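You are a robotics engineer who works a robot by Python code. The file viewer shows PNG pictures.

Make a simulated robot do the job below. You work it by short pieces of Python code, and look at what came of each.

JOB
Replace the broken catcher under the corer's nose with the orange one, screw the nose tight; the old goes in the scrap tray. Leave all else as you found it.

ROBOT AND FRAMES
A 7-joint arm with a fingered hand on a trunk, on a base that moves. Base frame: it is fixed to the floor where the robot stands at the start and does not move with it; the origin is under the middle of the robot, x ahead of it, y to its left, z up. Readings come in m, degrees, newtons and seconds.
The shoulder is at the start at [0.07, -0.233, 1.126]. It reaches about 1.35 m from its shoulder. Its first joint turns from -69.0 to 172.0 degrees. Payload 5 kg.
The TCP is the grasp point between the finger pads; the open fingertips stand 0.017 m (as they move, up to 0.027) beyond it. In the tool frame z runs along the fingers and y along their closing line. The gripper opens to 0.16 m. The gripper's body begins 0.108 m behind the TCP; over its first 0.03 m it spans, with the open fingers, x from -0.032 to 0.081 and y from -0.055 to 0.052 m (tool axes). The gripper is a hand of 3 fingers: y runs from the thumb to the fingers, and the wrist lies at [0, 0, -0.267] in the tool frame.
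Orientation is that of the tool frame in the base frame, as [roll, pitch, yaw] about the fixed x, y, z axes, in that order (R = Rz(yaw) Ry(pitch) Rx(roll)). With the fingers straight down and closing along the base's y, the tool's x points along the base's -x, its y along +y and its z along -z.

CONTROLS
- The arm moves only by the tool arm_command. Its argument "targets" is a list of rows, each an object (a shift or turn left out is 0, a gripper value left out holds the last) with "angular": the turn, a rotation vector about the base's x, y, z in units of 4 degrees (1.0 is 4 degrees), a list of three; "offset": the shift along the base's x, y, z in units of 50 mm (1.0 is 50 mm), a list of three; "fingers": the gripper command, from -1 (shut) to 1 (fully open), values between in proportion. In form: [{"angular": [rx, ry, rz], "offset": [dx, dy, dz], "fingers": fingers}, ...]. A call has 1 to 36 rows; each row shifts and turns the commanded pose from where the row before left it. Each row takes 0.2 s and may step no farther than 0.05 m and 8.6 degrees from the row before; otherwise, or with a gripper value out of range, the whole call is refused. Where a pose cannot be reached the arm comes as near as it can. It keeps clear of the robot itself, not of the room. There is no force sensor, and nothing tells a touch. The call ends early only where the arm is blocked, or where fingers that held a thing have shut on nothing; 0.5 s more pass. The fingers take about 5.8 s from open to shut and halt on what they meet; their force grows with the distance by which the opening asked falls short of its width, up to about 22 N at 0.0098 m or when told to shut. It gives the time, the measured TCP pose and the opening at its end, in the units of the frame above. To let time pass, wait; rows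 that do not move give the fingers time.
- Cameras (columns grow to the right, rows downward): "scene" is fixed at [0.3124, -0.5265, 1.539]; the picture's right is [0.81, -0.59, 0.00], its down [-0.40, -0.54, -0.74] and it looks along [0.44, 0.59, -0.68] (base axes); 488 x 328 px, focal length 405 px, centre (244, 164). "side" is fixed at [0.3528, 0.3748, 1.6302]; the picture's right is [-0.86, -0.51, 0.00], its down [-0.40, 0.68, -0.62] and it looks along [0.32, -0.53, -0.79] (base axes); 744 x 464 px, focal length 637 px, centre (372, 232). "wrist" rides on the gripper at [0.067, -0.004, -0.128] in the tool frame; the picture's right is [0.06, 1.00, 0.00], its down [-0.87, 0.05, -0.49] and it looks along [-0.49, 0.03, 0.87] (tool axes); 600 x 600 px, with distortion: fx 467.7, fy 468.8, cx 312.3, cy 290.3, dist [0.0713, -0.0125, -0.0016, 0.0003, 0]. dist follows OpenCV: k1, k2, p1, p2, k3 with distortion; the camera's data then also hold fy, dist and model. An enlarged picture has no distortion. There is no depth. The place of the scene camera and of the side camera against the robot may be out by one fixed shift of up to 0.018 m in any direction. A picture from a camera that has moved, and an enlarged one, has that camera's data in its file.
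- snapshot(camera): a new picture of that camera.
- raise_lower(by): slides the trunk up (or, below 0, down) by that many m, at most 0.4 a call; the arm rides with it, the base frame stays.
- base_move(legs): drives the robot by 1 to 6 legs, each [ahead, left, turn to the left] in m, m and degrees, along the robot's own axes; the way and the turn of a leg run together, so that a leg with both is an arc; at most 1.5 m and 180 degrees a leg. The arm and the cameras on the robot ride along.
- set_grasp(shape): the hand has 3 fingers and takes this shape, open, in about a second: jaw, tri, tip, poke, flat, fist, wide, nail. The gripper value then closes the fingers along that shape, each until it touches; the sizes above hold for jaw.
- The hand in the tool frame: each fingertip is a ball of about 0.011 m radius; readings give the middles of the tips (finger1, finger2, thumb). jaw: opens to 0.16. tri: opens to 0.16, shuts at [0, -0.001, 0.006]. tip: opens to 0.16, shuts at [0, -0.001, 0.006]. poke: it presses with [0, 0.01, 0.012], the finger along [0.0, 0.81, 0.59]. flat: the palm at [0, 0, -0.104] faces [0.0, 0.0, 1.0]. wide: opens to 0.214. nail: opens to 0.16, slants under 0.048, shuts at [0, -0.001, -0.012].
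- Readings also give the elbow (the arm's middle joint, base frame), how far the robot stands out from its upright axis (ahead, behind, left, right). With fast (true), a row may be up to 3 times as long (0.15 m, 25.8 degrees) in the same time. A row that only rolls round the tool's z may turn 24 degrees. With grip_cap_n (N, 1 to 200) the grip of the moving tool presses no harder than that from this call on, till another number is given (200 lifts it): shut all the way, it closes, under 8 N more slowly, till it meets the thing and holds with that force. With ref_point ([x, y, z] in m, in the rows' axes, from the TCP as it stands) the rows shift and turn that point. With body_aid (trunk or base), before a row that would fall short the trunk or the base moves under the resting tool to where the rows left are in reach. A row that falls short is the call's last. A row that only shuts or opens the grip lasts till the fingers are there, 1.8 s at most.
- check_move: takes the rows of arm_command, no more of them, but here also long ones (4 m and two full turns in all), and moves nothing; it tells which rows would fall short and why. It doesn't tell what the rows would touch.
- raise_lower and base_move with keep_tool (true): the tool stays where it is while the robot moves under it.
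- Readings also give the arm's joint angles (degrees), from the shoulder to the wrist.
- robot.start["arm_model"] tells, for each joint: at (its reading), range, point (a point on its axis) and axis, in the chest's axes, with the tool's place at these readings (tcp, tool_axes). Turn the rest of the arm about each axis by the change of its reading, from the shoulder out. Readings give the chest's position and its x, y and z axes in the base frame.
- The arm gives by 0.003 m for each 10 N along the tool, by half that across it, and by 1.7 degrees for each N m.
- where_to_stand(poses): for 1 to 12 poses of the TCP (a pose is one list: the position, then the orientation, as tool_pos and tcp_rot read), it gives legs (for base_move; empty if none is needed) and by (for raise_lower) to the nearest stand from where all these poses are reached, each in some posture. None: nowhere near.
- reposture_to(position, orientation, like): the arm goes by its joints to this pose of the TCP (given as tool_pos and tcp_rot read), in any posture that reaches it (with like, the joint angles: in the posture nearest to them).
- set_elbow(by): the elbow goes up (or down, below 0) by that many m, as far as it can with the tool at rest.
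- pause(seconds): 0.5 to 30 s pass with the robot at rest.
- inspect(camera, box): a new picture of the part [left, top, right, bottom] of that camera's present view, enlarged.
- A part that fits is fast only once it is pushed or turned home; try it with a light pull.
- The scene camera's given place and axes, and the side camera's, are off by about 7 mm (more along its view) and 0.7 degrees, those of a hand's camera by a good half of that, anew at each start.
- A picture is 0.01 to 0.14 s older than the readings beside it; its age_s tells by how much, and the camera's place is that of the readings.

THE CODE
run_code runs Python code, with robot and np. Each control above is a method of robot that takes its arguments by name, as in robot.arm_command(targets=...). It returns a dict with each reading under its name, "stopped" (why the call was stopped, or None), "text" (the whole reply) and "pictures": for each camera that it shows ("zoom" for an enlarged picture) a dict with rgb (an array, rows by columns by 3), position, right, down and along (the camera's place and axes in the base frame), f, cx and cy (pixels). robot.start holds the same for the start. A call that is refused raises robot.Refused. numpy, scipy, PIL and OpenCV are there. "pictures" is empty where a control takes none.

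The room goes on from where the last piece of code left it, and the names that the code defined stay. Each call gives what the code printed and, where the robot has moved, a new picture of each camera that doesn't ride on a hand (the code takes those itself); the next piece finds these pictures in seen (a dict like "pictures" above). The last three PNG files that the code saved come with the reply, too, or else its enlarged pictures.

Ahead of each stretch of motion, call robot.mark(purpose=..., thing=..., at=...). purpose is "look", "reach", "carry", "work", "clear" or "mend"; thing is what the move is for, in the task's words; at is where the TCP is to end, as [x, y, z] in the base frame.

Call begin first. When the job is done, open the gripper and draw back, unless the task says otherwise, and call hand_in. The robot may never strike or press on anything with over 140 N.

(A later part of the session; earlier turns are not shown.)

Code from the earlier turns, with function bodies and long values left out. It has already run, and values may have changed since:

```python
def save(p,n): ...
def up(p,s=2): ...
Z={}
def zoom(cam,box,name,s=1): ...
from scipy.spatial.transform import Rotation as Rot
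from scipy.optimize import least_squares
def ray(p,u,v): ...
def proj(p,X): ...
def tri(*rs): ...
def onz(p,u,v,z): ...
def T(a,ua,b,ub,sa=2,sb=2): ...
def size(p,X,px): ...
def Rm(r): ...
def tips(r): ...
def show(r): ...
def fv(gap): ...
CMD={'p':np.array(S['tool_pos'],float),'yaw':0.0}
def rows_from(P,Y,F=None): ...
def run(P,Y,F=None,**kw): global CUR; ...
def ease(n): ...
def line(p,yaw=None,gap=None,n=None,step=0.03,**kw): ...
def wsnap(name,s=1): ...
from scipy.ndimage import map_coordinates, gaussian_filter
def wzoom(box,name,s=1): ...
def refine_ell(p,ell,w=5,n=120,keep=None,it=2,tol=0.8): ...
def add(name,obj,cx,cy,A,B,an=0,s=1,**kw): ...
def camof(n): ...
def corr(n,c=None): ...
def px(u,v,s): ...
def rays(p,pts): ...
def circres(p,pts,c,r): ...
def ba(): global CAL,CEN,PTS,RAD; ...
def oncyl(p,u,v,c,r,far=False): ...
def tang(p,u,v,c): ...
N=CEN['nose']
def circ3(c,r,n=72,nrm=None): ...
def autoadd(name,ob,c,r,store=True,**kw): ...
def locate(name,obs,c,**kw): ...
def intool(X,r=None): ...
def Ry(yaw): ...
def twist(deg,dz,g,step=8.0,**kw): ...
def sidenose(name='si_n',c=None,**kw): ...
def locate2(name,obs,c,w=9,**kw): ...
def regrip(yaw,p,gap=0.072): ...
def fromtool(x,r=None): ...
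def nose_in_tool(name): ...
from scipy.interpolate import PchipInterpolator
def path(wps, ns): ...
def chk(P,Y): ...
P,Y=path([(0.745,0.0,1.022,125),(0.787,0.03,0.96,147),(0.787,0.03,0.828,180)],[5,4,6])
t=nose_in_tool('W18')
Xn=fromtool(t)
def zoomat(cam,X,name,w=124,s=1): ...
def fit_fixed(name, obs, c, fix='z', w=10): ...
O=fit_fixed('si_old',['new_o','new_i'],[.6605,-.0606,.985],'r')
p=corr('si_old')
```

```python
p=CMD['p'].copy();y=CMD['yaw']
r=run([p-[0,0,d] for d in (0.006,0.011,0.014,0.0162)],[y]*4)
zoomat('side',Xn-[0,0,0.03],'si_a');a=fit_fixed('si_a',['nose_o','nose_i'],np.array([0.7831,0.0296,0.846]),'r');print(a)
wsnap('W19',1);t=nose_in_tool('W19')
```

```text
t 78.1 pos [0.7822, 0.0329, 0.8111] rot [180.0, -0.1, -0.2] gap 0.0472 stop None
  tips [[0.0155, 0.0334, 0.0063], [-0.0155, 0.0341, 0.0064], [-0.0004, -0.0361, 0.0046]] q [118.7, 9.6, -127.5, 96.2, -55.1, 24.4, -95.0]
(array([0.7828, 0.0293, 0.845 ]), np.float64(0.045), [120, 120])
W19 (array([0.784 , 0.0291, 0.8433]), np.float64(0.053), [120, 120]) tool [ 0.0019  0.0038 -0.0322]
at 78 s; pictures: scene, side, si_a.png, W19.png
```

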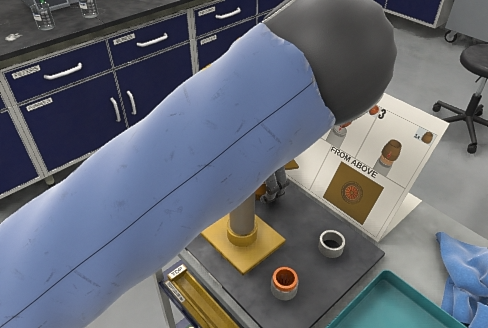

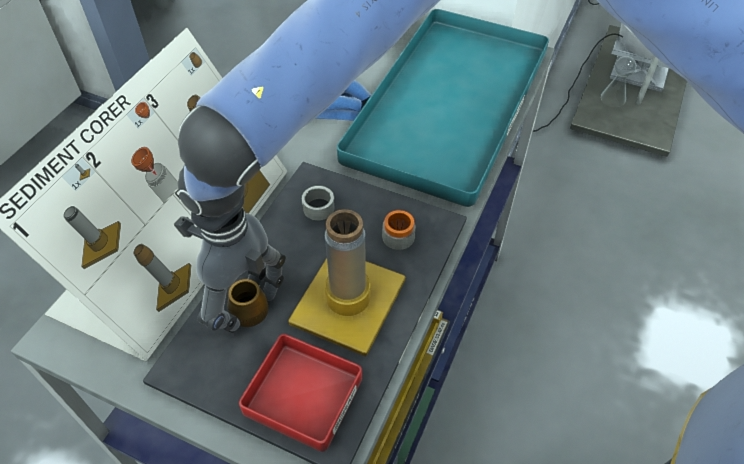

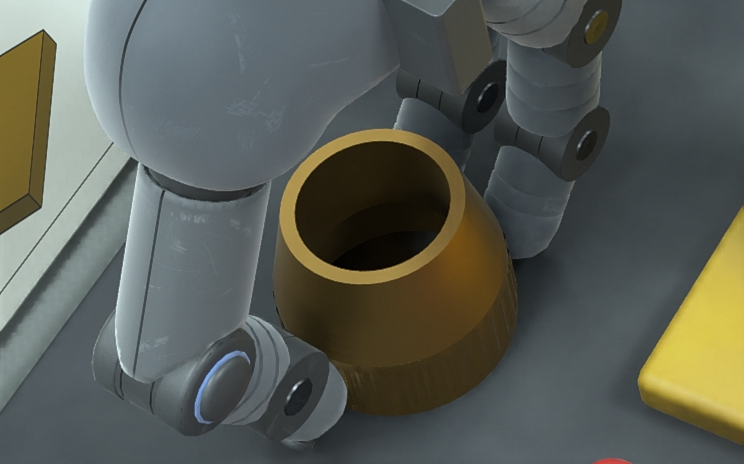

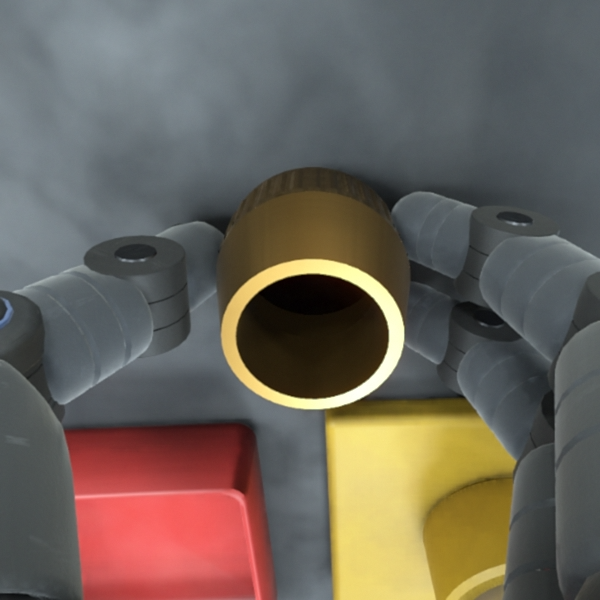

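```python
# fixed mount of the wrist camera in the tool frame (mean over the pictures)
names=['W%d'%k for k in range(0,20)]
pp=np.array([intool(Z[n]['position'],Z[n]) for n in names]);MM=[Rm(Z[n]).T@np.stack([Z[n]['right'],Z[n]['down'],Z[n]['along']],1) for n in names]
PM=np.median(pp,0);MMm=Rot.from_matrix(MM).mean().as_matrix();print(PM,pp.std(0))
def truepose(n):
    p=Z[n];R=np.stack([p['right'],p['down'],p['along']],1)@MMm.T
    p['tool_pos']=p['position']-R@PM;p['tcp_rot']=Rot.from_matrix(R).as_euler('xyz',degrees=True)
for n in names: truepose(n)
_ws=wsnap
def wsnap(name,s=1):
    p=_ws(name,s);truepose(name);print(name,'pose by picture',p['tool_pos'],p['tcp_rot']);return p
for k in (3,14,16,17,18,19): nose_in_tool('W%d'%k)
p=CMD['p']-[0,0,0.001];y=CMD['yaw']
r=run([p,p],[y,y],[None,fv(0.07)])
robot.mark(purpose='reach',thing="broken catcher",at=[0.660,-0.059,0.988])
P,Y=path([(p[0],p[1],0.88,180),(0.775,0.022,1.0,186),(0.715,-0.02,1.04,194),(0.6615,-0.0592,1.025,200)],[3,4,3,3])
r=run(P,Y,[None]*4+[fv(0.062)]*9)
wsnap('W20',1)
X=locate2('W20',['new_o','new_i'],O[0]);print(X,intool(X[0],Z['W20']))
zoomat('side',Xn-[0,0,0.03],'si_a');a=fit_fixed('si_a',['nose_o','nose_i'],np.array([0.7831,0.0296,0.846]),'r');print(a)
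```

```text
[ 0.0666 -0.0043 -0.1269] [0.0009 0.0008 0.0007]
W3 (array([ 0.6608, -0.059 ,  1.014 ]), np.float64(0.035), [120, 120]) tool [-0.0006  0.0024 -0.0327]
W14 (array([ 0.6605, -0.0624,  1.0201]), np.float64(0.054), [120, 120]) tool [ 0.0003  0.0014 -0.033 ]
W16 (array([ 0.6599, -0.063 ,  1.0253]), np.float64(0.046), [120, 120]) tool [-0.0003  0.0014 -0.0331]
W17 (array([ 0.6592, -0.0594,  1.0625]), np.float64(0.039), [120, 120]) tool [-0.0003  0.0014 -0.0331]
W18 (array([0.7837, 0.0304, 0.8613]), np.float64(0.049), [120, 120]) tool [-0.0003  0.0014 -0.033 ]
W19 (array([0.784 , 0.0291, 0.8433]), np.float64(0.053), [120, 120]) tool [-0.0004  0.0014 -0.033 ]
t 79.8 pos [0.7844, 0.0317, 0.8097] rot [180.0, -0.1, -0.2] gap 0.073 stop None
  tips [[0.0149, 0.0481, 0.0067], [-0.0148, 0.0495, 0.0061], [0.0007, -0.0469, 0.0049]] q [118.6, 9.4, -127.6, 96.0, -55.1, 24.3, -95.0]
max step 0.0329 2.72 13
t 82.9 pos [0.6596, -0.0584, 1.0238] rot [-180.0, -0.3, 19.9] gap 0.0616 stop None
  tips [[0.0148, 0.0411, 0.0055], [-0.0146, 0.0405, 0.0056], [-0.0003, -0.0431, 0.0055]] q [139.8, 22.1, -123.8, 114.4, -60.1, 36.0, -111.7]
W20 pose by picture [ 0.6595 -0.059   1.0245] [-179.9856   -0.0994   19.8668]
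(array([ 0.6607, -0.0602,  0.9864]), np.float64(0.063), [106, 120]) [0.0007 0.0015 0.0381]
(array([0.7831, 0.0296, 0.8448]), np.float64(0.039), [120, 120])
at 83 s; pictures: scene, side, W20.png, si_a.png
```

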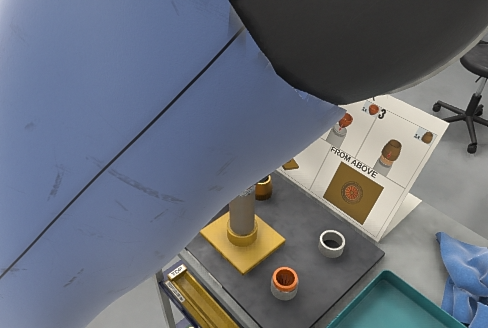

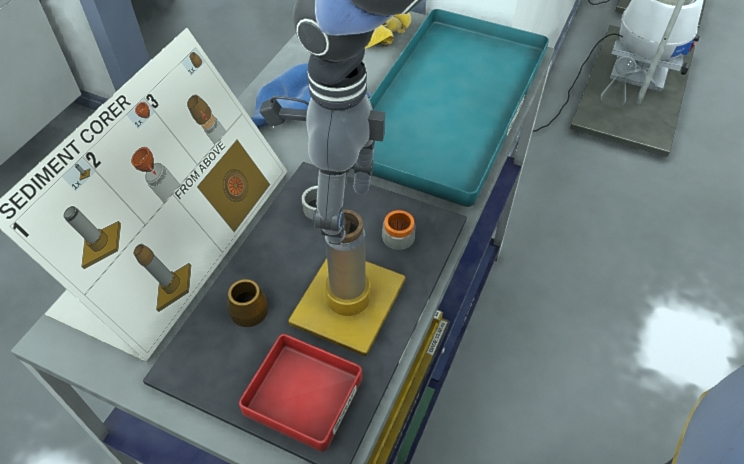

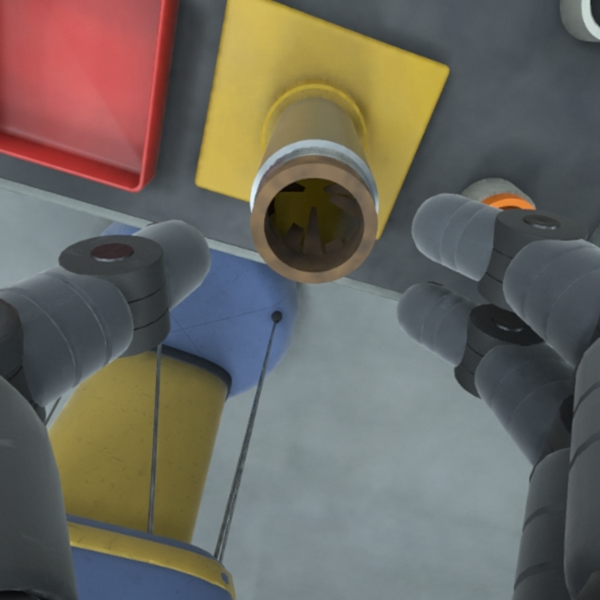

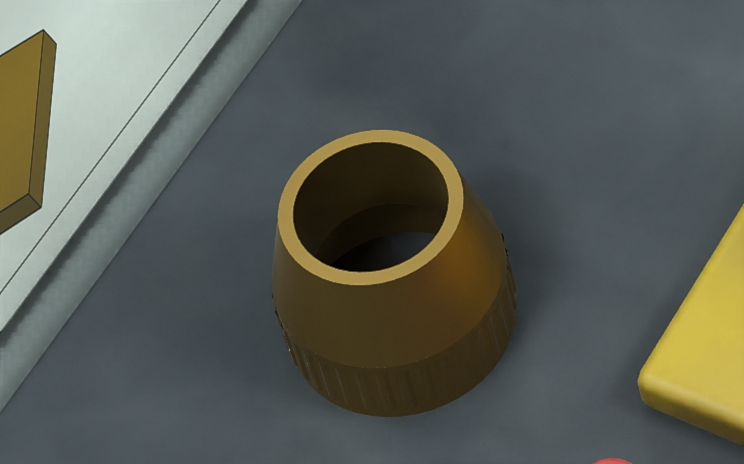

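```python
def goal(t,want): return CMD['p']+Ry(CMD['yaw'])@(np.array(t)-np.array(want))
t=intool(X[0],Z['W20']);p1=goal(t,[0.0003,0.0016,0.001]);p0=CMD['p'].copy();y=CMD['yaw']
P=[p0+(p1-p0)*a for a in (0.3,0.65,0.9,1)]+[p1,p1]
r=run(P,[y]*6,[fv(0.057)]*4+[-1,-1],grip_cap_n=9)
wsnap('W21',1)
X=locate2('W21',['new_o','new_i'],O[0]);print(X,intool(X[0],Z['W21']))
zoomat('side',O[0],'si_a')
```

```text
t 85.3 pos [0.6612, -0.0594, 0.988] rot [-179.9, -0.2, 19.8] gap 0.0402 stop None
  tips [[0.0148, 0.0291, 0.006], [-0.0145, 0.0306, 0.0065], [0.0002, -0.0312, 0.0039]] q [137.4, 21.9, -124.8, 115.6, -58.4, 32.8, -110.4]
W21 pose by picture [ 0.6607 -0.0574  0.987 ] [179.9823  -0.1303  19.7813]
(array([ 0.661 , -0.0593,  0.9848]), np.float64(0.071), [96, 120]) [-0.0003  0.0019  0.0021]
at 85 s; pictures: scene, side, W21.png, si_a.png
```

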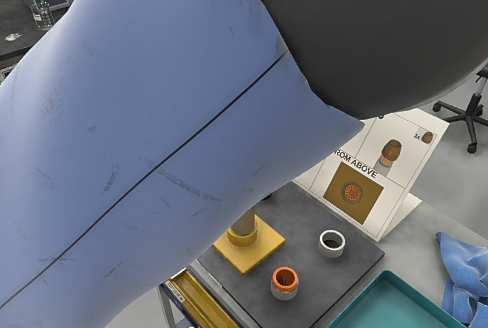

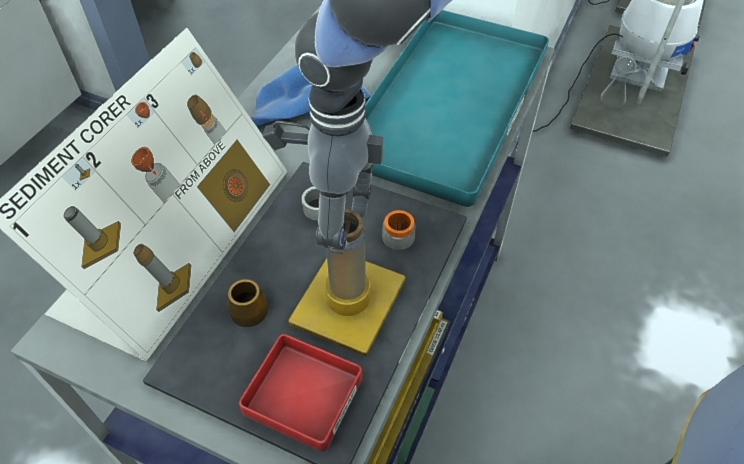

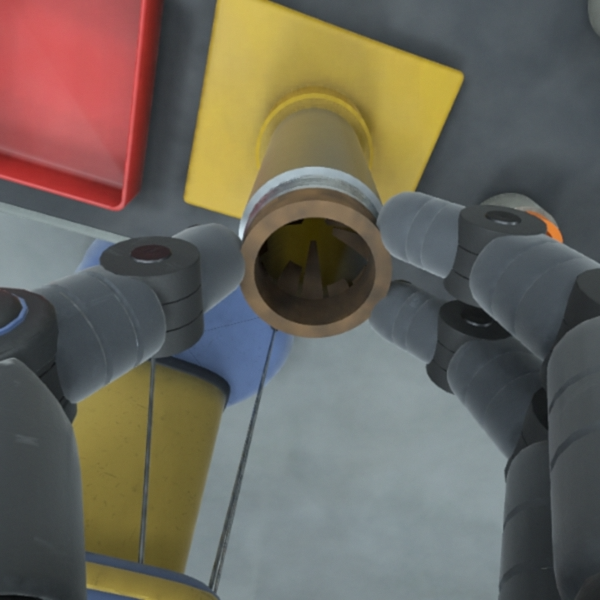

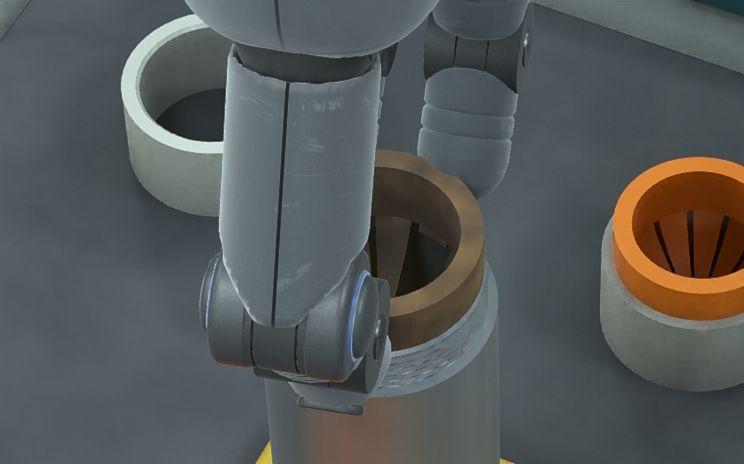

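```python
robot.mark(purpose='carry',thing="broken catcher",at=[0.634,0.10,0.838])
p0=CMD['p'].copy();y=CMD['yaw']
r=run([p0+[0,0,d] for d in (0.003,0.009,0.019,0.032,0.045,0.055)],[y]*6)
wsnap('W22',1)
X=locate2('W22',['new_o','new_i'],fromtool([0,0.002,0.002],Z['W22']));print(X,intool(X[0],Z['W22']))
zoomat('side',O[0]+[0,0,0.015],'si_a',s=2)
```

```text
t 87.6 pos [0.6579, -0.0585, 1.0426] rot [-179.9, -0.2, 19.8] gap 0.0395 stop None
  tips [[0.0148, 0.0291, 0.006], [-0.0145, 0.0306, 0.0065], [0.0001, -0.0308, 0.005]] q [141.3, 21.8, -124.0, 113.8, -60.2, 37.9, -112.0]
W22 pose by picture [ 0.6596 -0.0577  1.0415] [179.9662  -0.1114  19.8759]
(array([ 0.6597, -0.0598,  1.0386]), np.float64(0.11), [95, 120]) [-0.0006  0.002   0.0029]
at 88 s; pictures: scene, side, W22.png, si_a.png
```

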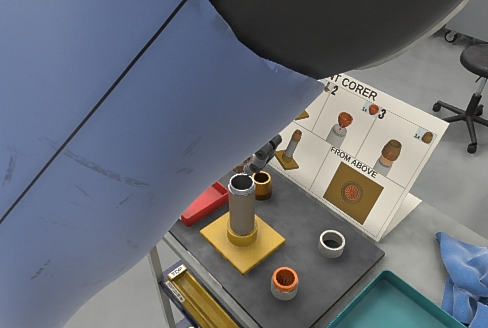

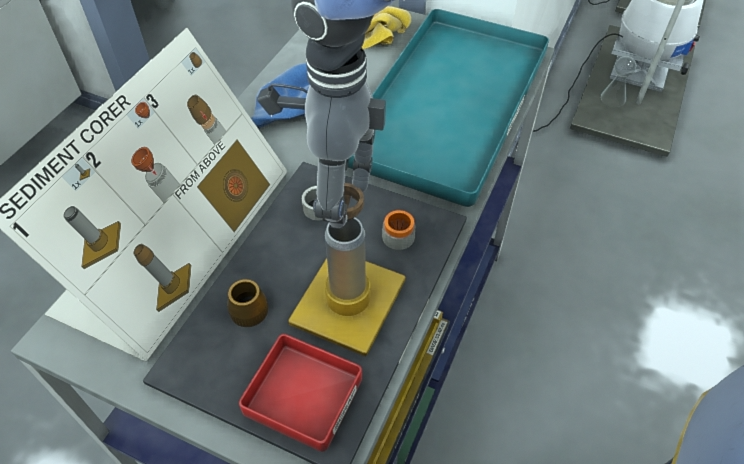

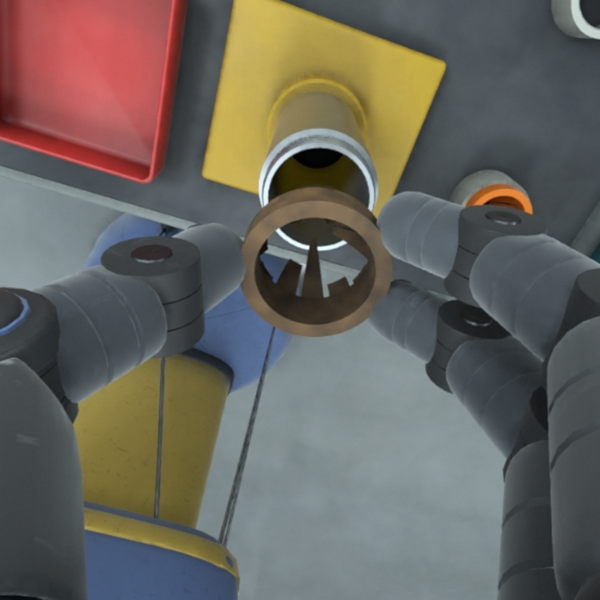

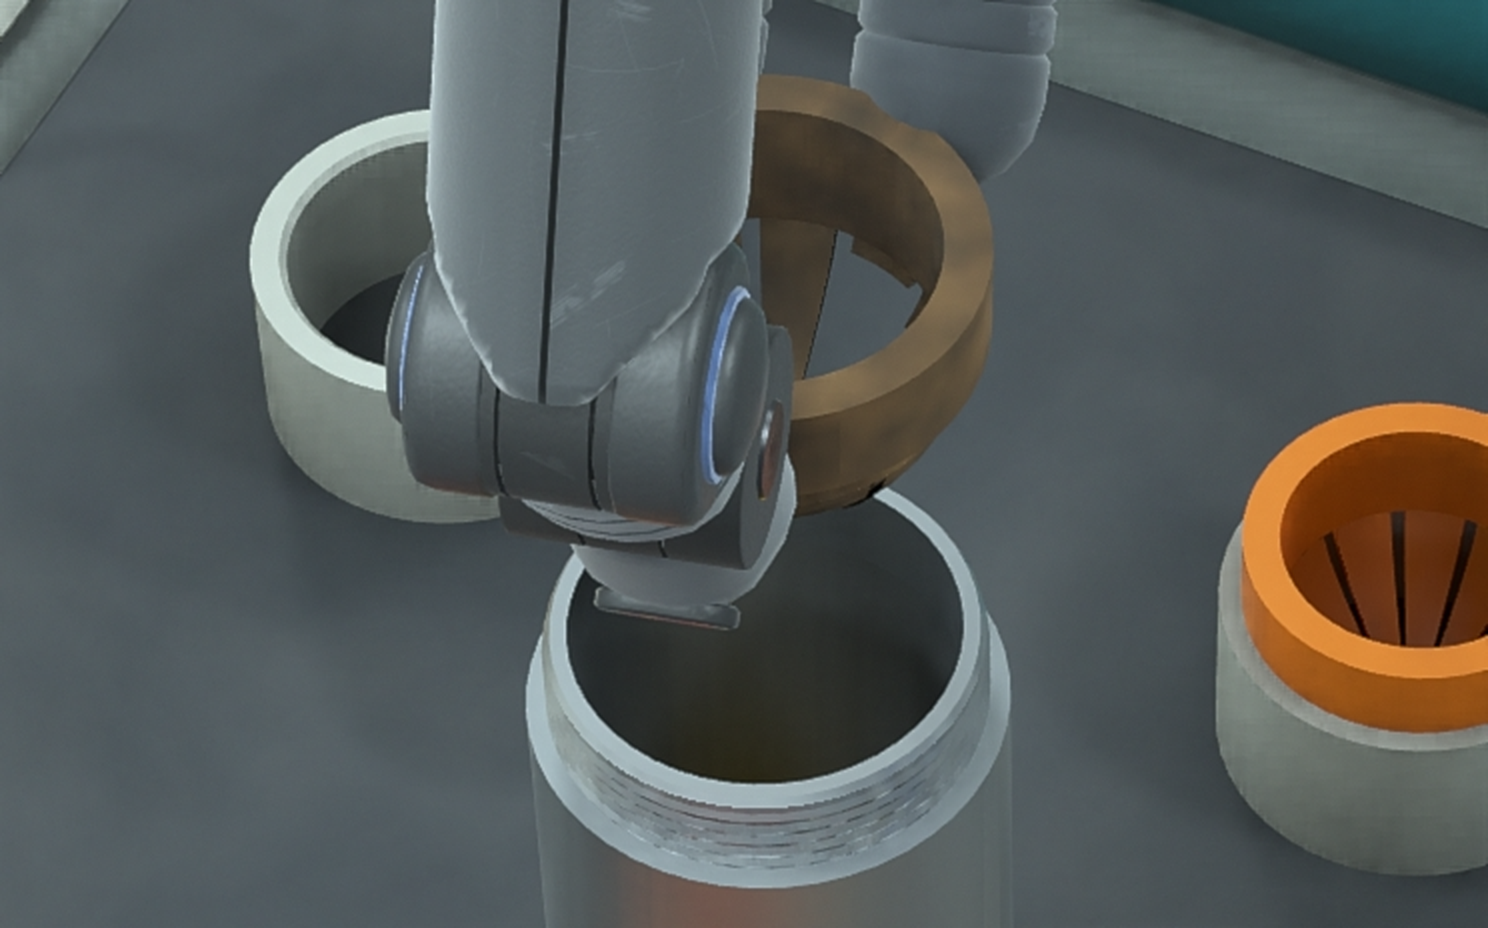

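```python
print('tip',oncyl(corr('w1_new'),300,260,CEN['new'],0.0047,True))
p=corr('si_a');pts=autoadd('si_a','x',[.6605,-.0606,.974],0.0225,False,w=4,keep=lambda q:q[1]>325 or q[0]>450)
s=least_squares(lambda x:circres(p,pts,np.array([x[0],x[1],0.974]),x[2]),[.6605,-.0606,.0225]);print('bore',s.x,s.fun.std());RAD['tube_i']=s.x[2]
P,Y=path([(0.642,0.06,1.02,212),(0.636,0.101,0.94,222),(0.636,0.101,0.85,228),(0.636,0.101,0.838,228)],[4,3,4,2]);chk(P,Y)
```

```text
tip [ 0.6571 -0.2172  0.796 ]
bore [ 0.6606 -0.0607  0.0219] 2.971784981568261e-05
max step 0.0379 3.4 13
every row is in reach
fingertips at the last pose, as now bent (base frame): [[0.666, 0.094, 0.832], [0.646, 0.071, 0.832], [0.61, 0.124, 0.833]]
at 88 s; pictures: scene, side
```

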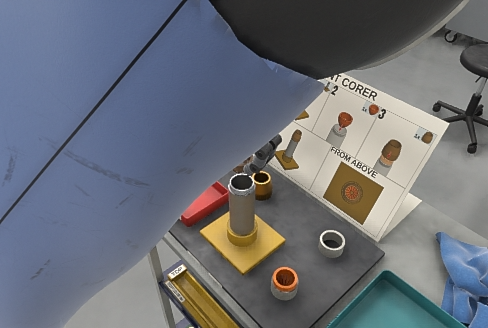

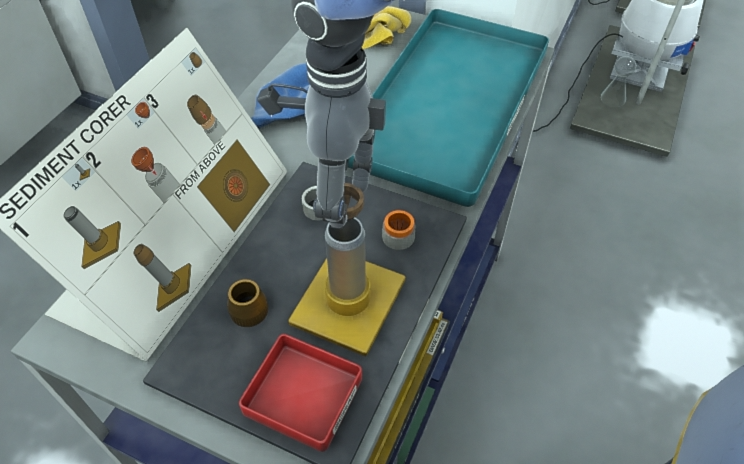

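```python
r=run(P,Y)
p=CMD['p'].copy();y=CMD['yaw']
if r['stopped'] is None:
    robot.mark(purpose='clear',thing="broken catcher",at=list(map(float,p)))
    r=run([p],[y],[fv(0.06)])
wsnap('W23',1);zoomat('side',p,'si_a',w=180)
```

```text
t 90.8 pos [0.6319, 0.1018, 0.8403] rot [180.0, 0.2, 48.0] gap 0.0395 stop None
  tips [[0.0148, 0.0291, 0.006], [-0.0145, 0.0306, 0.0065], [0.0001, -0.0308, 0.005]] q [126.0, 4.8, -124.2, 112.3, -49.3, 22.5, -123.3]
t 92.0 pos [0.632, 0.1016, 0.8403] rot [180.0, 0.2, 48.0] gap 0.0599 stop None
  tips [[0.0151, 0.0398, 0.0057], [-0.0155, 0.0395, 0.0064], [-0.0005, -0.0416, 0.0048]] q [126.0, 4.8, -124.2, 112.3, -49.3, 22.5, -123.3]
W23 pose by picture [0.6318 0.1013 0.8406] [179.9193   0.238   47.9407]
at 92 s; pictures: scene, side, W23.png, si_a.png
```

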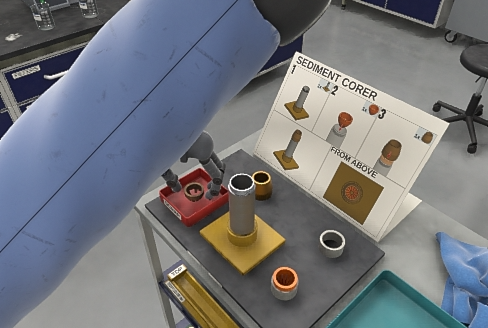

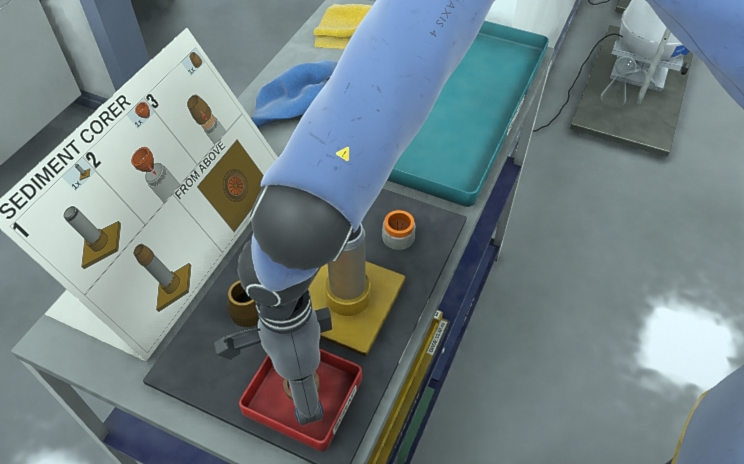

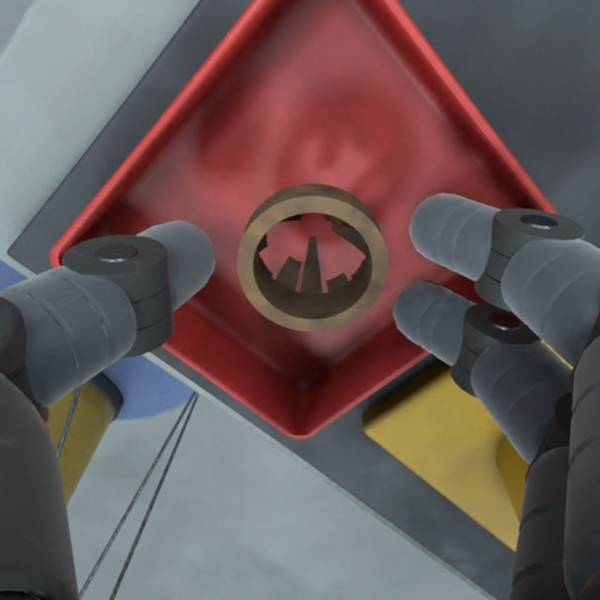

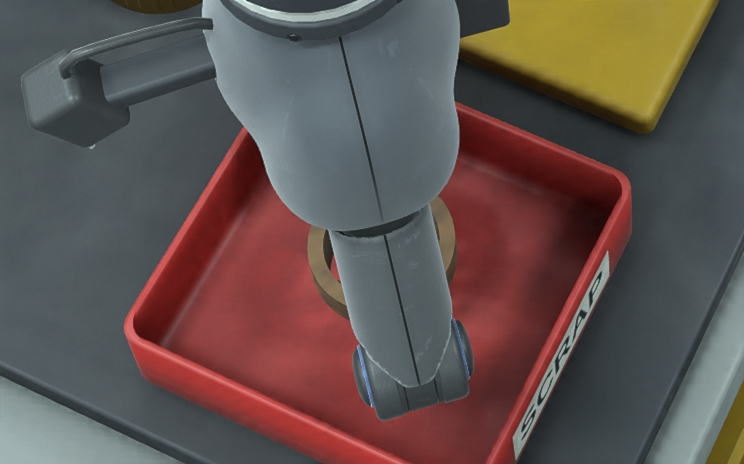

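```python
p=CMD['p'].copy()
tgt=CEN['new']-Ry(228)@np.array([0,0.0016,0])+[0.002,0,0]
wp=[(p[0],p[1],0.93,228),(0.64,0.06,1.02,228),(0.65,-0.06,1.04,228),(0.657,-0.175,1.02,228),(tgt[0],tgt[1],0.945,228),(tgt[0],tgt[1],0.872,228)]
P,Y=path(wp,[3,3,3,3,3,3])
tx=robot.check_move(targets=rows_from(P+[P[-1]-[0,0,0.04]],Y+[228])[0])['text'];print(tx)
if tx.startswith('every'):
    robot.mark(purpose='reach',thing="orange catcher",at=[0.656,-0.2115,0.833])
    r=run(P,Y)
    wsnap('W24',1)
    X=locate2('W24',['new_o','new_i'],CEN['new']);print(X,intool(X[0],Z['W24']))
```

```text
max step 0.0439 0.0 18
every row is in reach
fingertips at the last pose, as now bent (base frame): [[0.695, -0.225, 0.826], [0.675, -0.247, 0.825], [0.624, -0.181, 0.827]]
t 96.1 pos [0.6531, -0.2105, 0.8705] rot [180.0, 0.1, 47.9] gap 0.0593 stop None
  tips [[0.0151, 0.0398, 0.0057], [-0.0155, 0.0395, 0.0064], [-0.0005, -0.0416, 0.0048]] q [126.9, 38.3, -125.9, 121.4, -66.1, 18.2, -150.1]
W24 pose by picture [ 0.6541 -0.2107  0.8713] [-179.9683    0.0649   47.8639]
(array([ 0.6574, -0.2121,  0.8325]), np.float64(0.06), [108, 120]) [0.0012 0.0033 0.0388]
at 96 s; pictures: scene, side, W24.png
```

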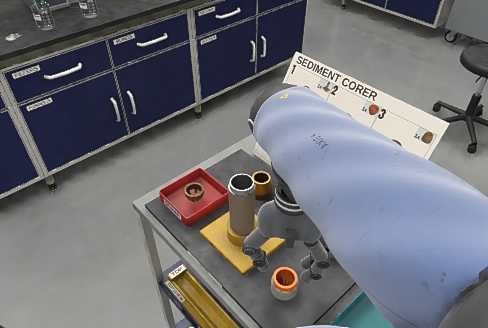

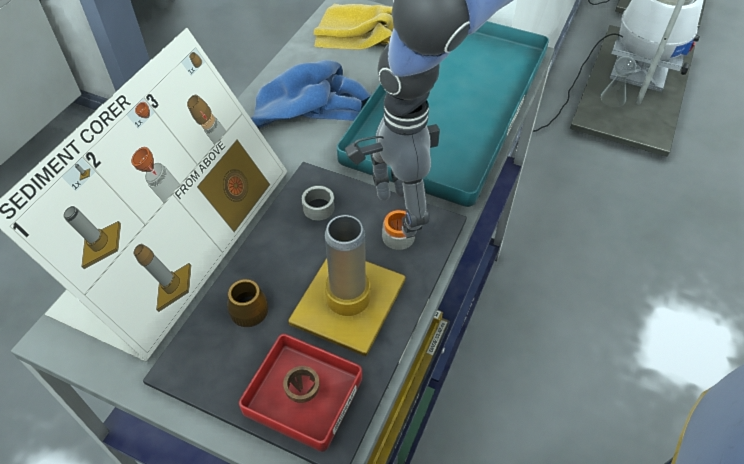

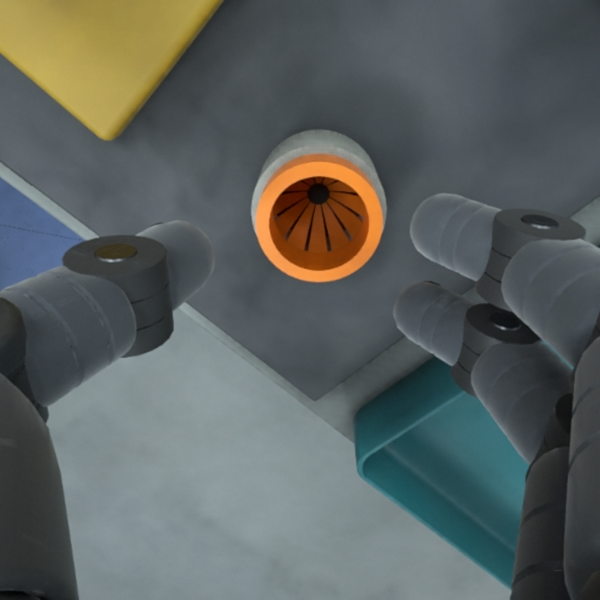

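```python
t=intool(X[0],Z['W24']);p1=goal(t,[0.0002,0.0018,0.0015]);p0=CMD['p'].copy();y=CMD['yaw']
P=[p0+(p1-p0)*a for a in (0.3,0.65,0.9,1)]+[p1,p1]
r=run(P,[y]*6,[None]*4+[-1,-1],grip_cap_n=8)
wsnap('W25',1)
X=locate2('W25',['new_o','new_i'],fromtool([0,0.002,0.002],Z['W25']));print(X,intool(X[0],Z['W25']))
zoomat('scene',CEN['new'],'sc_a',w=84,s=2);zoomat('side',CEN['new'],'si_a')
```

```text
t 98.8 pos [0.6569, -0.2103, 0.8351] rot [180.0, 0.1, 47.9] gap 0.0386 stop None
  tips [[0.0157, 0.0295, 0.0064], [-0.0153, 0.031, 0.0078], [0.0001, -0.032, 0.0049]] q [123.7, 38.2, -126.6, 121.0, -64.8, 14.8, -150.2]
W25 pose by picture [ 0.6571 -0.2097  0.8342] [179.9349   0.1128  47.8411]
(array([ 0.6579, -0.2112,  0.8316]), np.float64(0.046), [98, 120]) [-0.0006  0.0016  0.0026]
at 99 s; pictures: scene, side, W25.png, sc_a.png, si_a.png
```

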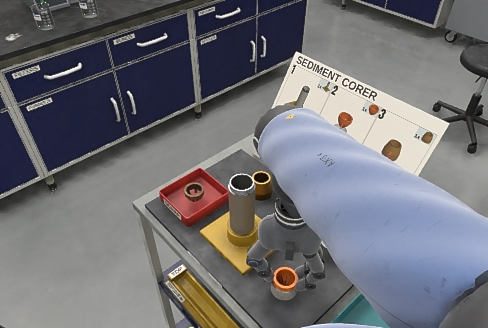

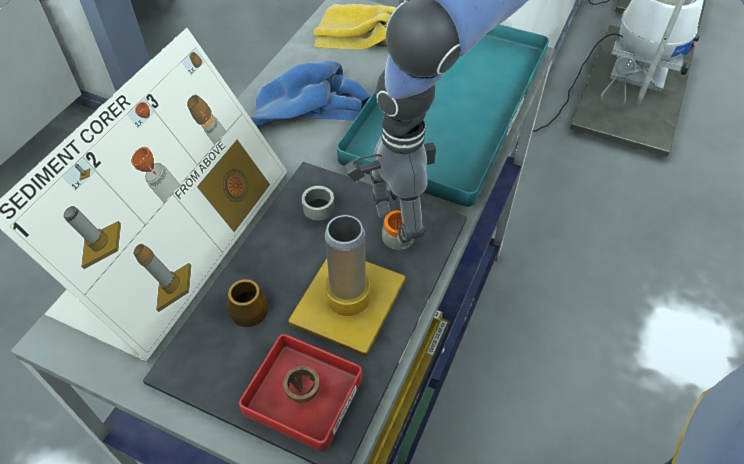

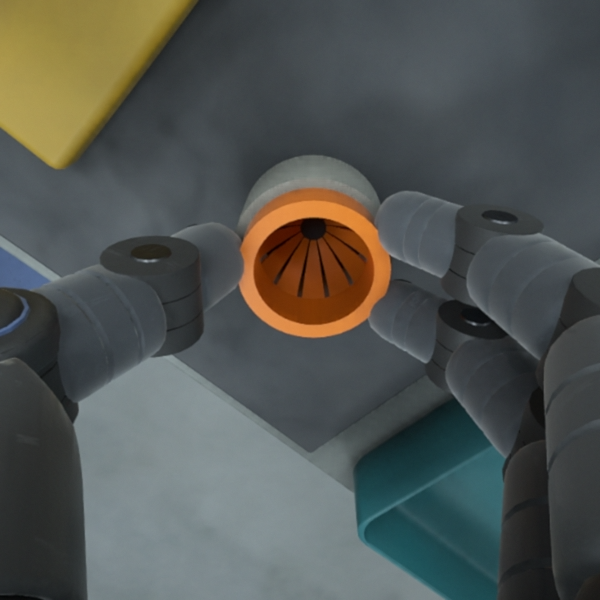

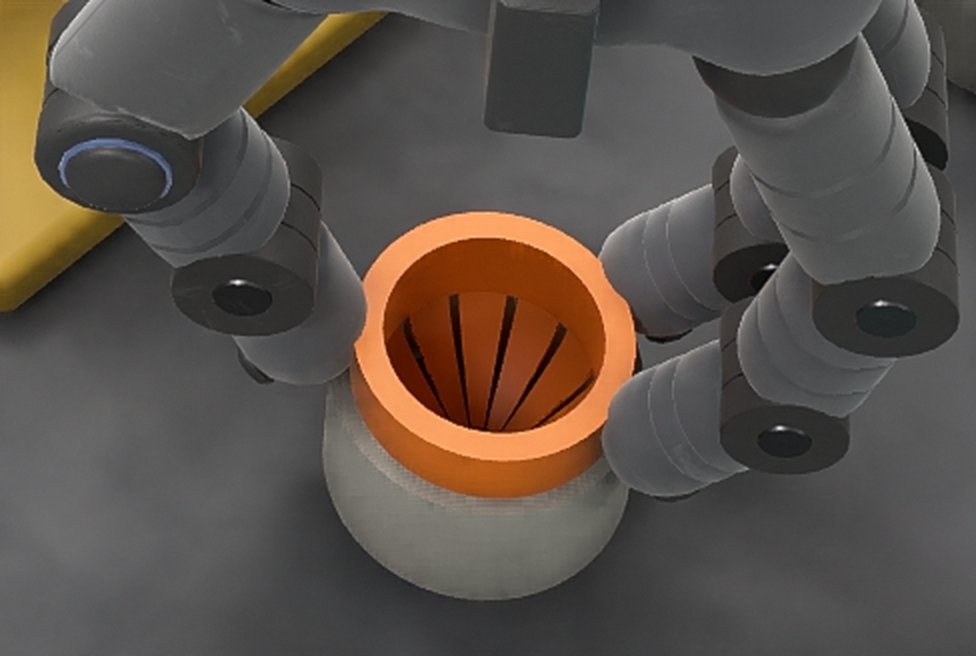

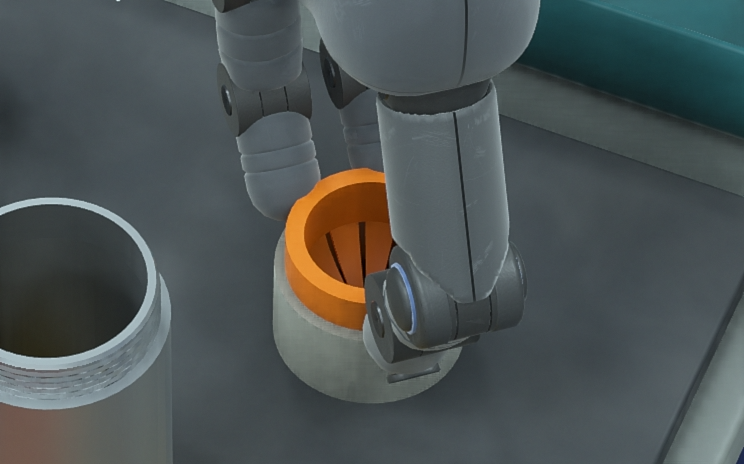

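```python
robot.mark(purpose='carry',thing="orange catcher",at=[0.659,-0.060,0.989])
p0=CMD['p'].copy();y=CMD['yaw']
r=run([p0+[0,0,d] for d in (0.003,0.009,0.019,0.032)],[y]*4)
wsnap('W26',1)
X=locate2('W26',['new_o','new_i'],fromtool([0,0.002,0.002],Z['W26']));print(X,intool(X[0],Z['W26']))
zoomat('scene',CEN['new'],'sc_a',w=84,s=2)
```

```text
t 100.1 pos [0.6571, -0.2089, 0.8672] rot [-180.0, 0.0, 47.9] gap 0.0386 stop None
  tips [[0.0157, 0.0295, 0.0064], [-0.0152, 0.0307, 0.0054], [0.0001, -0.032, 0.0049]] q [126.4, 38.3, -126.0, 121.1, -65.9, 17.7, -150.3]
W26 pose by picture [ 0.656  -0.2095  0.8658] [179.8869   0.0242  47.9205]
(array([ 0.6567, -0.2109,  0.8631]), np.float64(0.036), [98, 120]) [-0.0005  0.0015  0.0026]
at 100 s; pictures: scene, side, W26.png, sc_a.png
```

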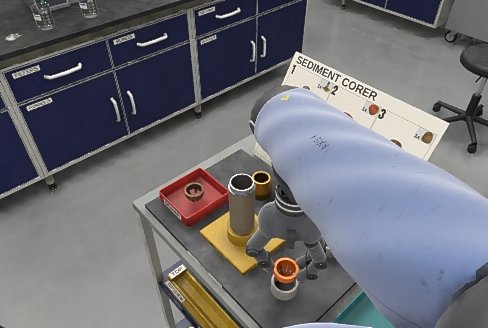

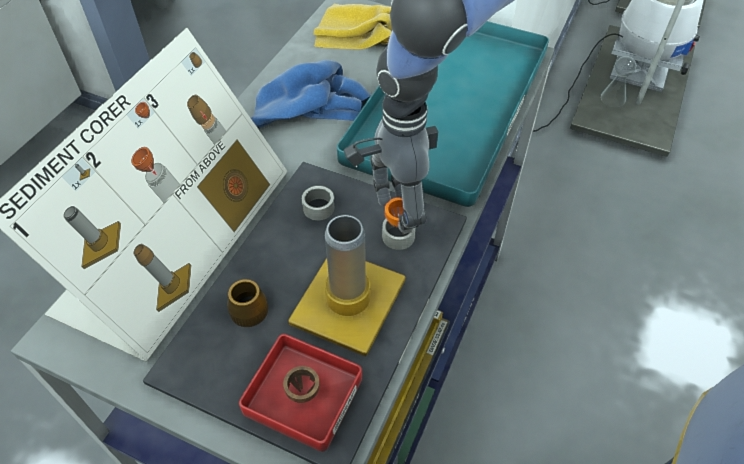

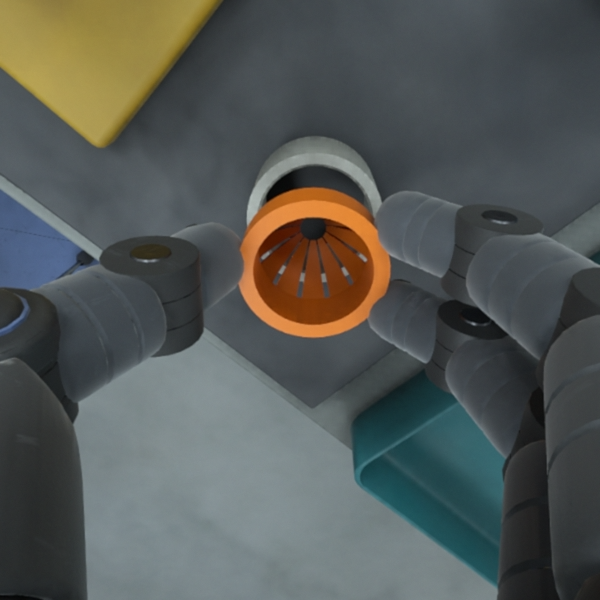

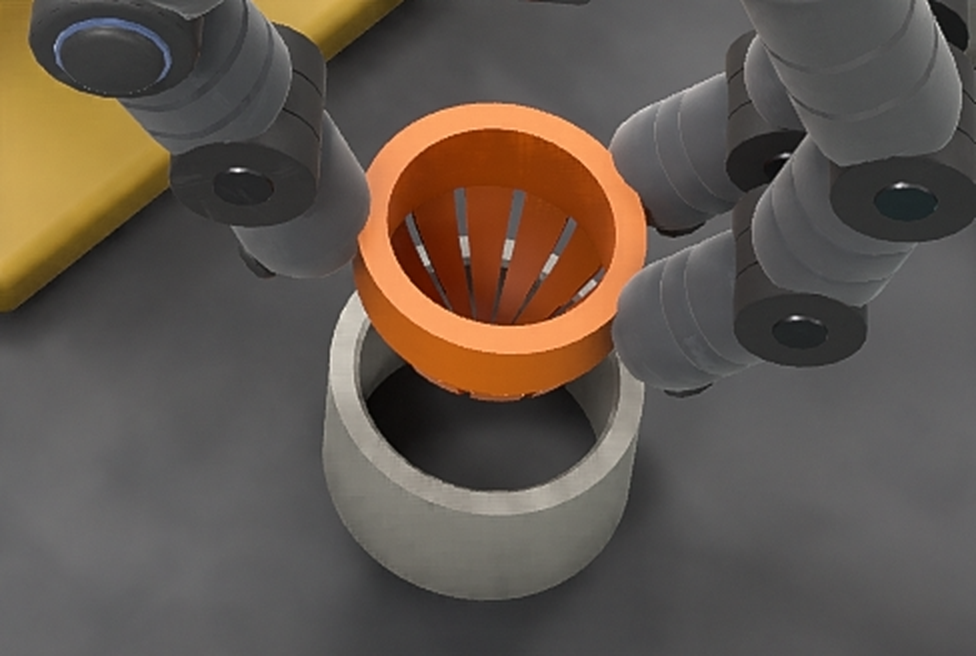

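```python
p=CMD['p'].copy();TUBE=np.array([.6605,-.0606,.974])
tgt=TUBE-Ry(228)@np.array([-0.0005,0.0015,0])+[0.002,0,0]
P,Y=path([(p[0],p[1],0.95,228),(0.66,-0.175,1.025,228),(0.661,-0.10,1.042,228),(tgt[0],tgt[1],1.026,228)],[3,3,3,3])
r=run(P,Y)
wsnap('W27',2)
X=locate2('W27',['new_o','new_i'],fromtool([0,0.002,0.002],Z['W27']));print(X,intool(X[0],Z['W27']))
zoomat('scene',TUBE+[0,0,.02],'sc_a',w=84,s=2);zoomat('side',TUBE+[0,0,.02],'si_a')
```

```text
max step 0.0323 0.0 12
t 102.9 pos [0.6589, -0.0559, 1.0269] rot [179.9, 0.1, 47.9] gap 0.0383 stop None
  tips [[0.0157, 0.0295, 0.0064], [-0.0152, 0.0307, 0.0054], [0.0001, -0.032, 0.0049]] q [133.8, 24.7, -115.1, 113.4, -69.8, 33.8, -142.0]
W27 pose by picture [ 0.6592 -0.0577  1.0274] [179.8072   0.0967  47.9098]
(array([ 0.66  , -0.0591,  1.0248]), np.float64(0.033), [97, 120]) [-0.0005  0.0015  0.0026]
at 103 s; pictures: scene, side, W27.png, sc_a.png, si_a.png
```

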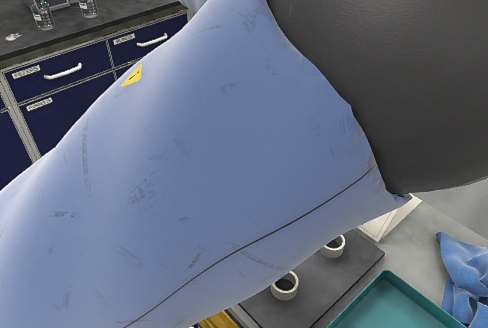

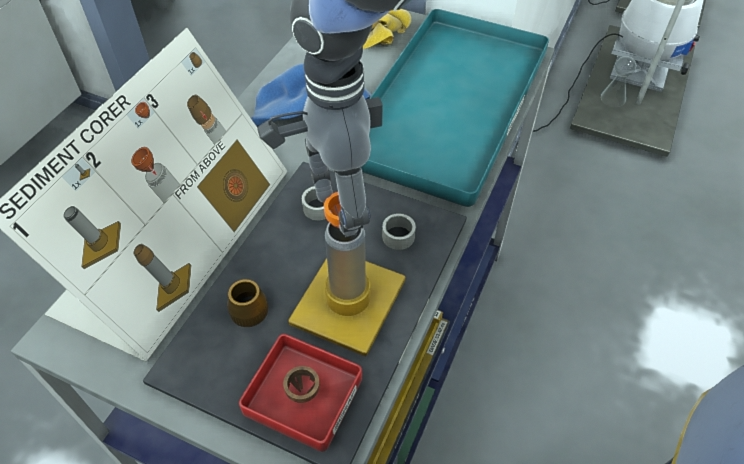

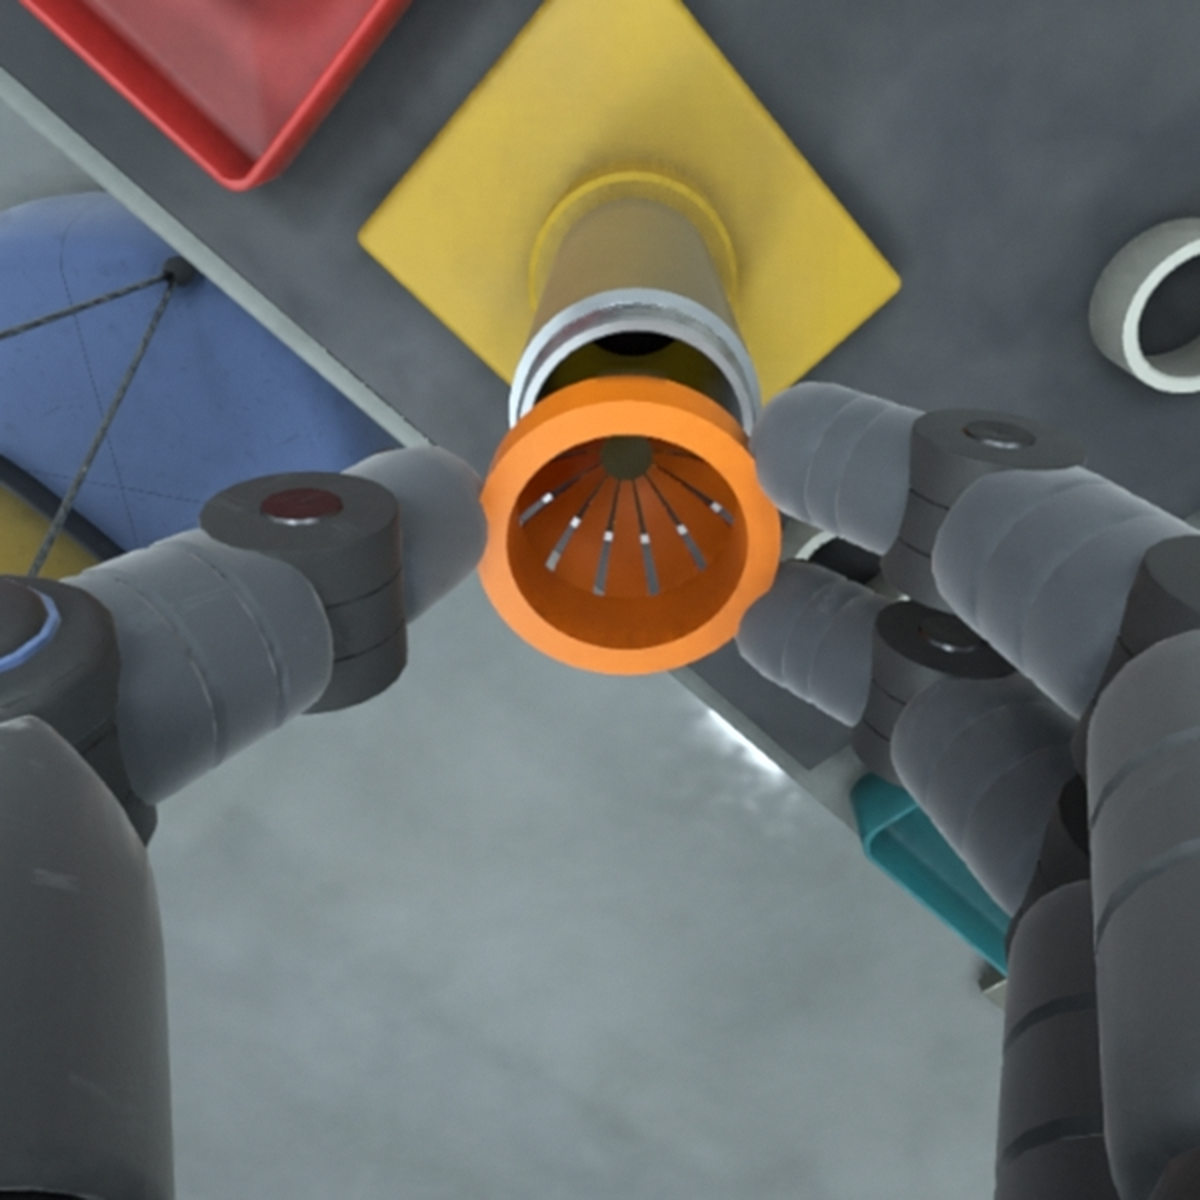

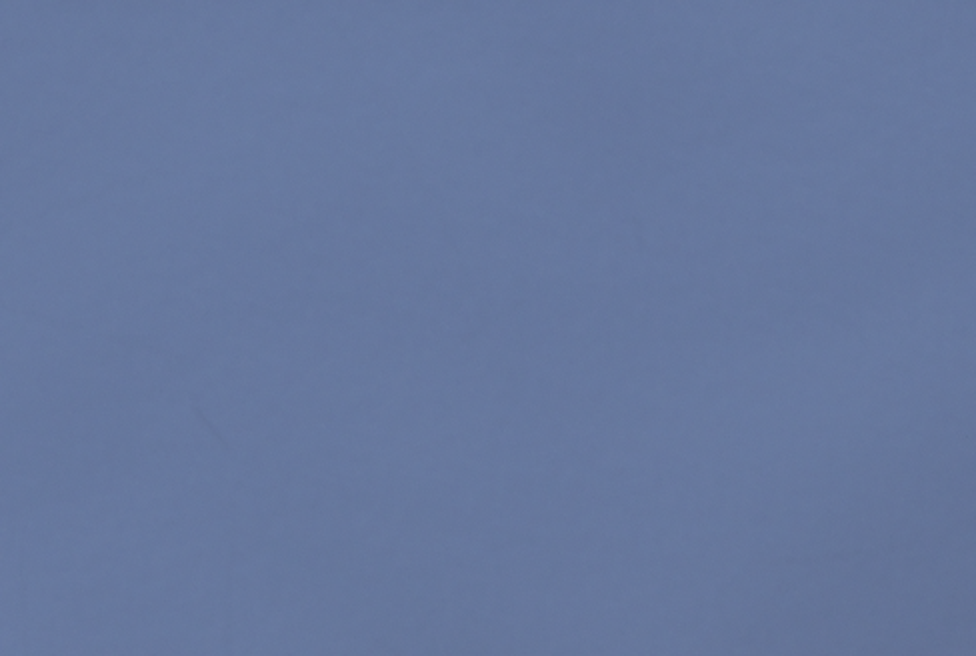

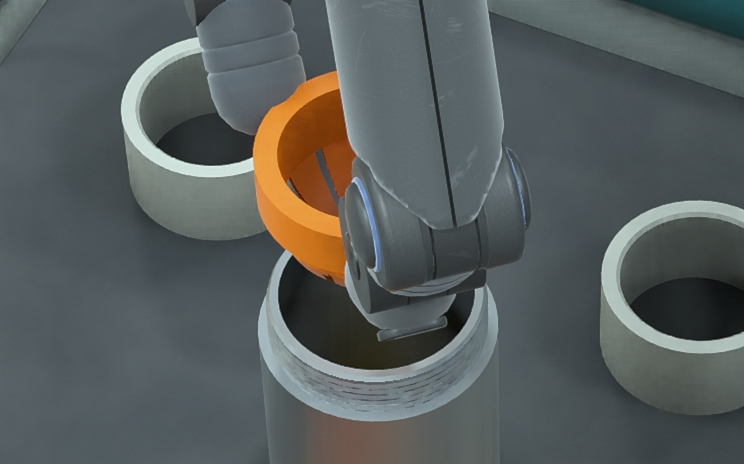

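```python
def arcpts(name,c,r,w,keep,pol=0):
    p=corr(name);im=gaussian_filter(np.asarray(p['rgb']).astype(float),(0.7,0.7,0))
    A=proj(p,circ3(c,r,180));B=proj(p,circ3(c,r*1.01,180));Tn=np.roll(A,-1,0)-np.roll(A,1,0);Nn=np.stack([Tn[:,1],-Tn[:,0]],1);Nn*=np.sign(((B-A)*Nn).sum(1))[:,None];Nn/=np.linalg.norm(Nn,axis=1)[:,None]
    s=np.arange(-w,w+.01,.25);pts=[]
    for q,nn in zip(A,Nn):
        if not keep(q): continue
        L=q+s[:,None]*nn
        v=np.stack([map_coordinates(im[...,k],[L[:,1],L[:,0]],order=1) for k in range(3)],1);d=np.gradient(v,axis=0)
        gg=gaussian_filter(np.linalg.norm(d,axis=1) if pol==0 else pol*d.sum(1),2);i=gg.argmax()
        if 1<i<len(s)-2: pts.append(L[i])
    return np.array(pts)
def arcfit(name,c,r,keep,pol=0,freez=False,ws=(8,3)):
    c=np.array(c,float);p=corr(name)
    for w in ws:
        pts=arcpts(name,c,r,w,keep,pol)
        s=least_squares(lambda x:circres(p,pts,c+[x[0],x[1],x[2]*freez],r),np.zeros(3),x_scale=.001,loss='soft_l1',f_scale=1e-4);c=c+s.x*[1,1,freez]
    return c,round(np.median(np.abs(s.fun))*1000,3),len(pts)
kp=lambda q:q[1]<192
for fz in (False,True):
    a=arcfit('W27',TUBE,RAD['tube_i'],kp,1,fz);print(a,a[0]-X[0])
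a=arcfit('si_a',X[0],RAD['new_o'],lambda q:q[0]<330 and q[1]>135,0,False);print('side catcher',a)
```

```text
(array([ 0.6605, -0.0614,  0.974 ]), np.float64(0.009), 59) [ 0.0005 -0.0023 -0.0508]
(array([ 0.6606, -0.0613,  0.9747]), np.float64(0.005), 59) [ 0.0006 -0.0022 -0.0501]
side catcher (array([ 0.6595, -0.0581,  1.0248]), np.float64(0.025), 39)
at 103 s; pictures: none, as the robot has not moved
```

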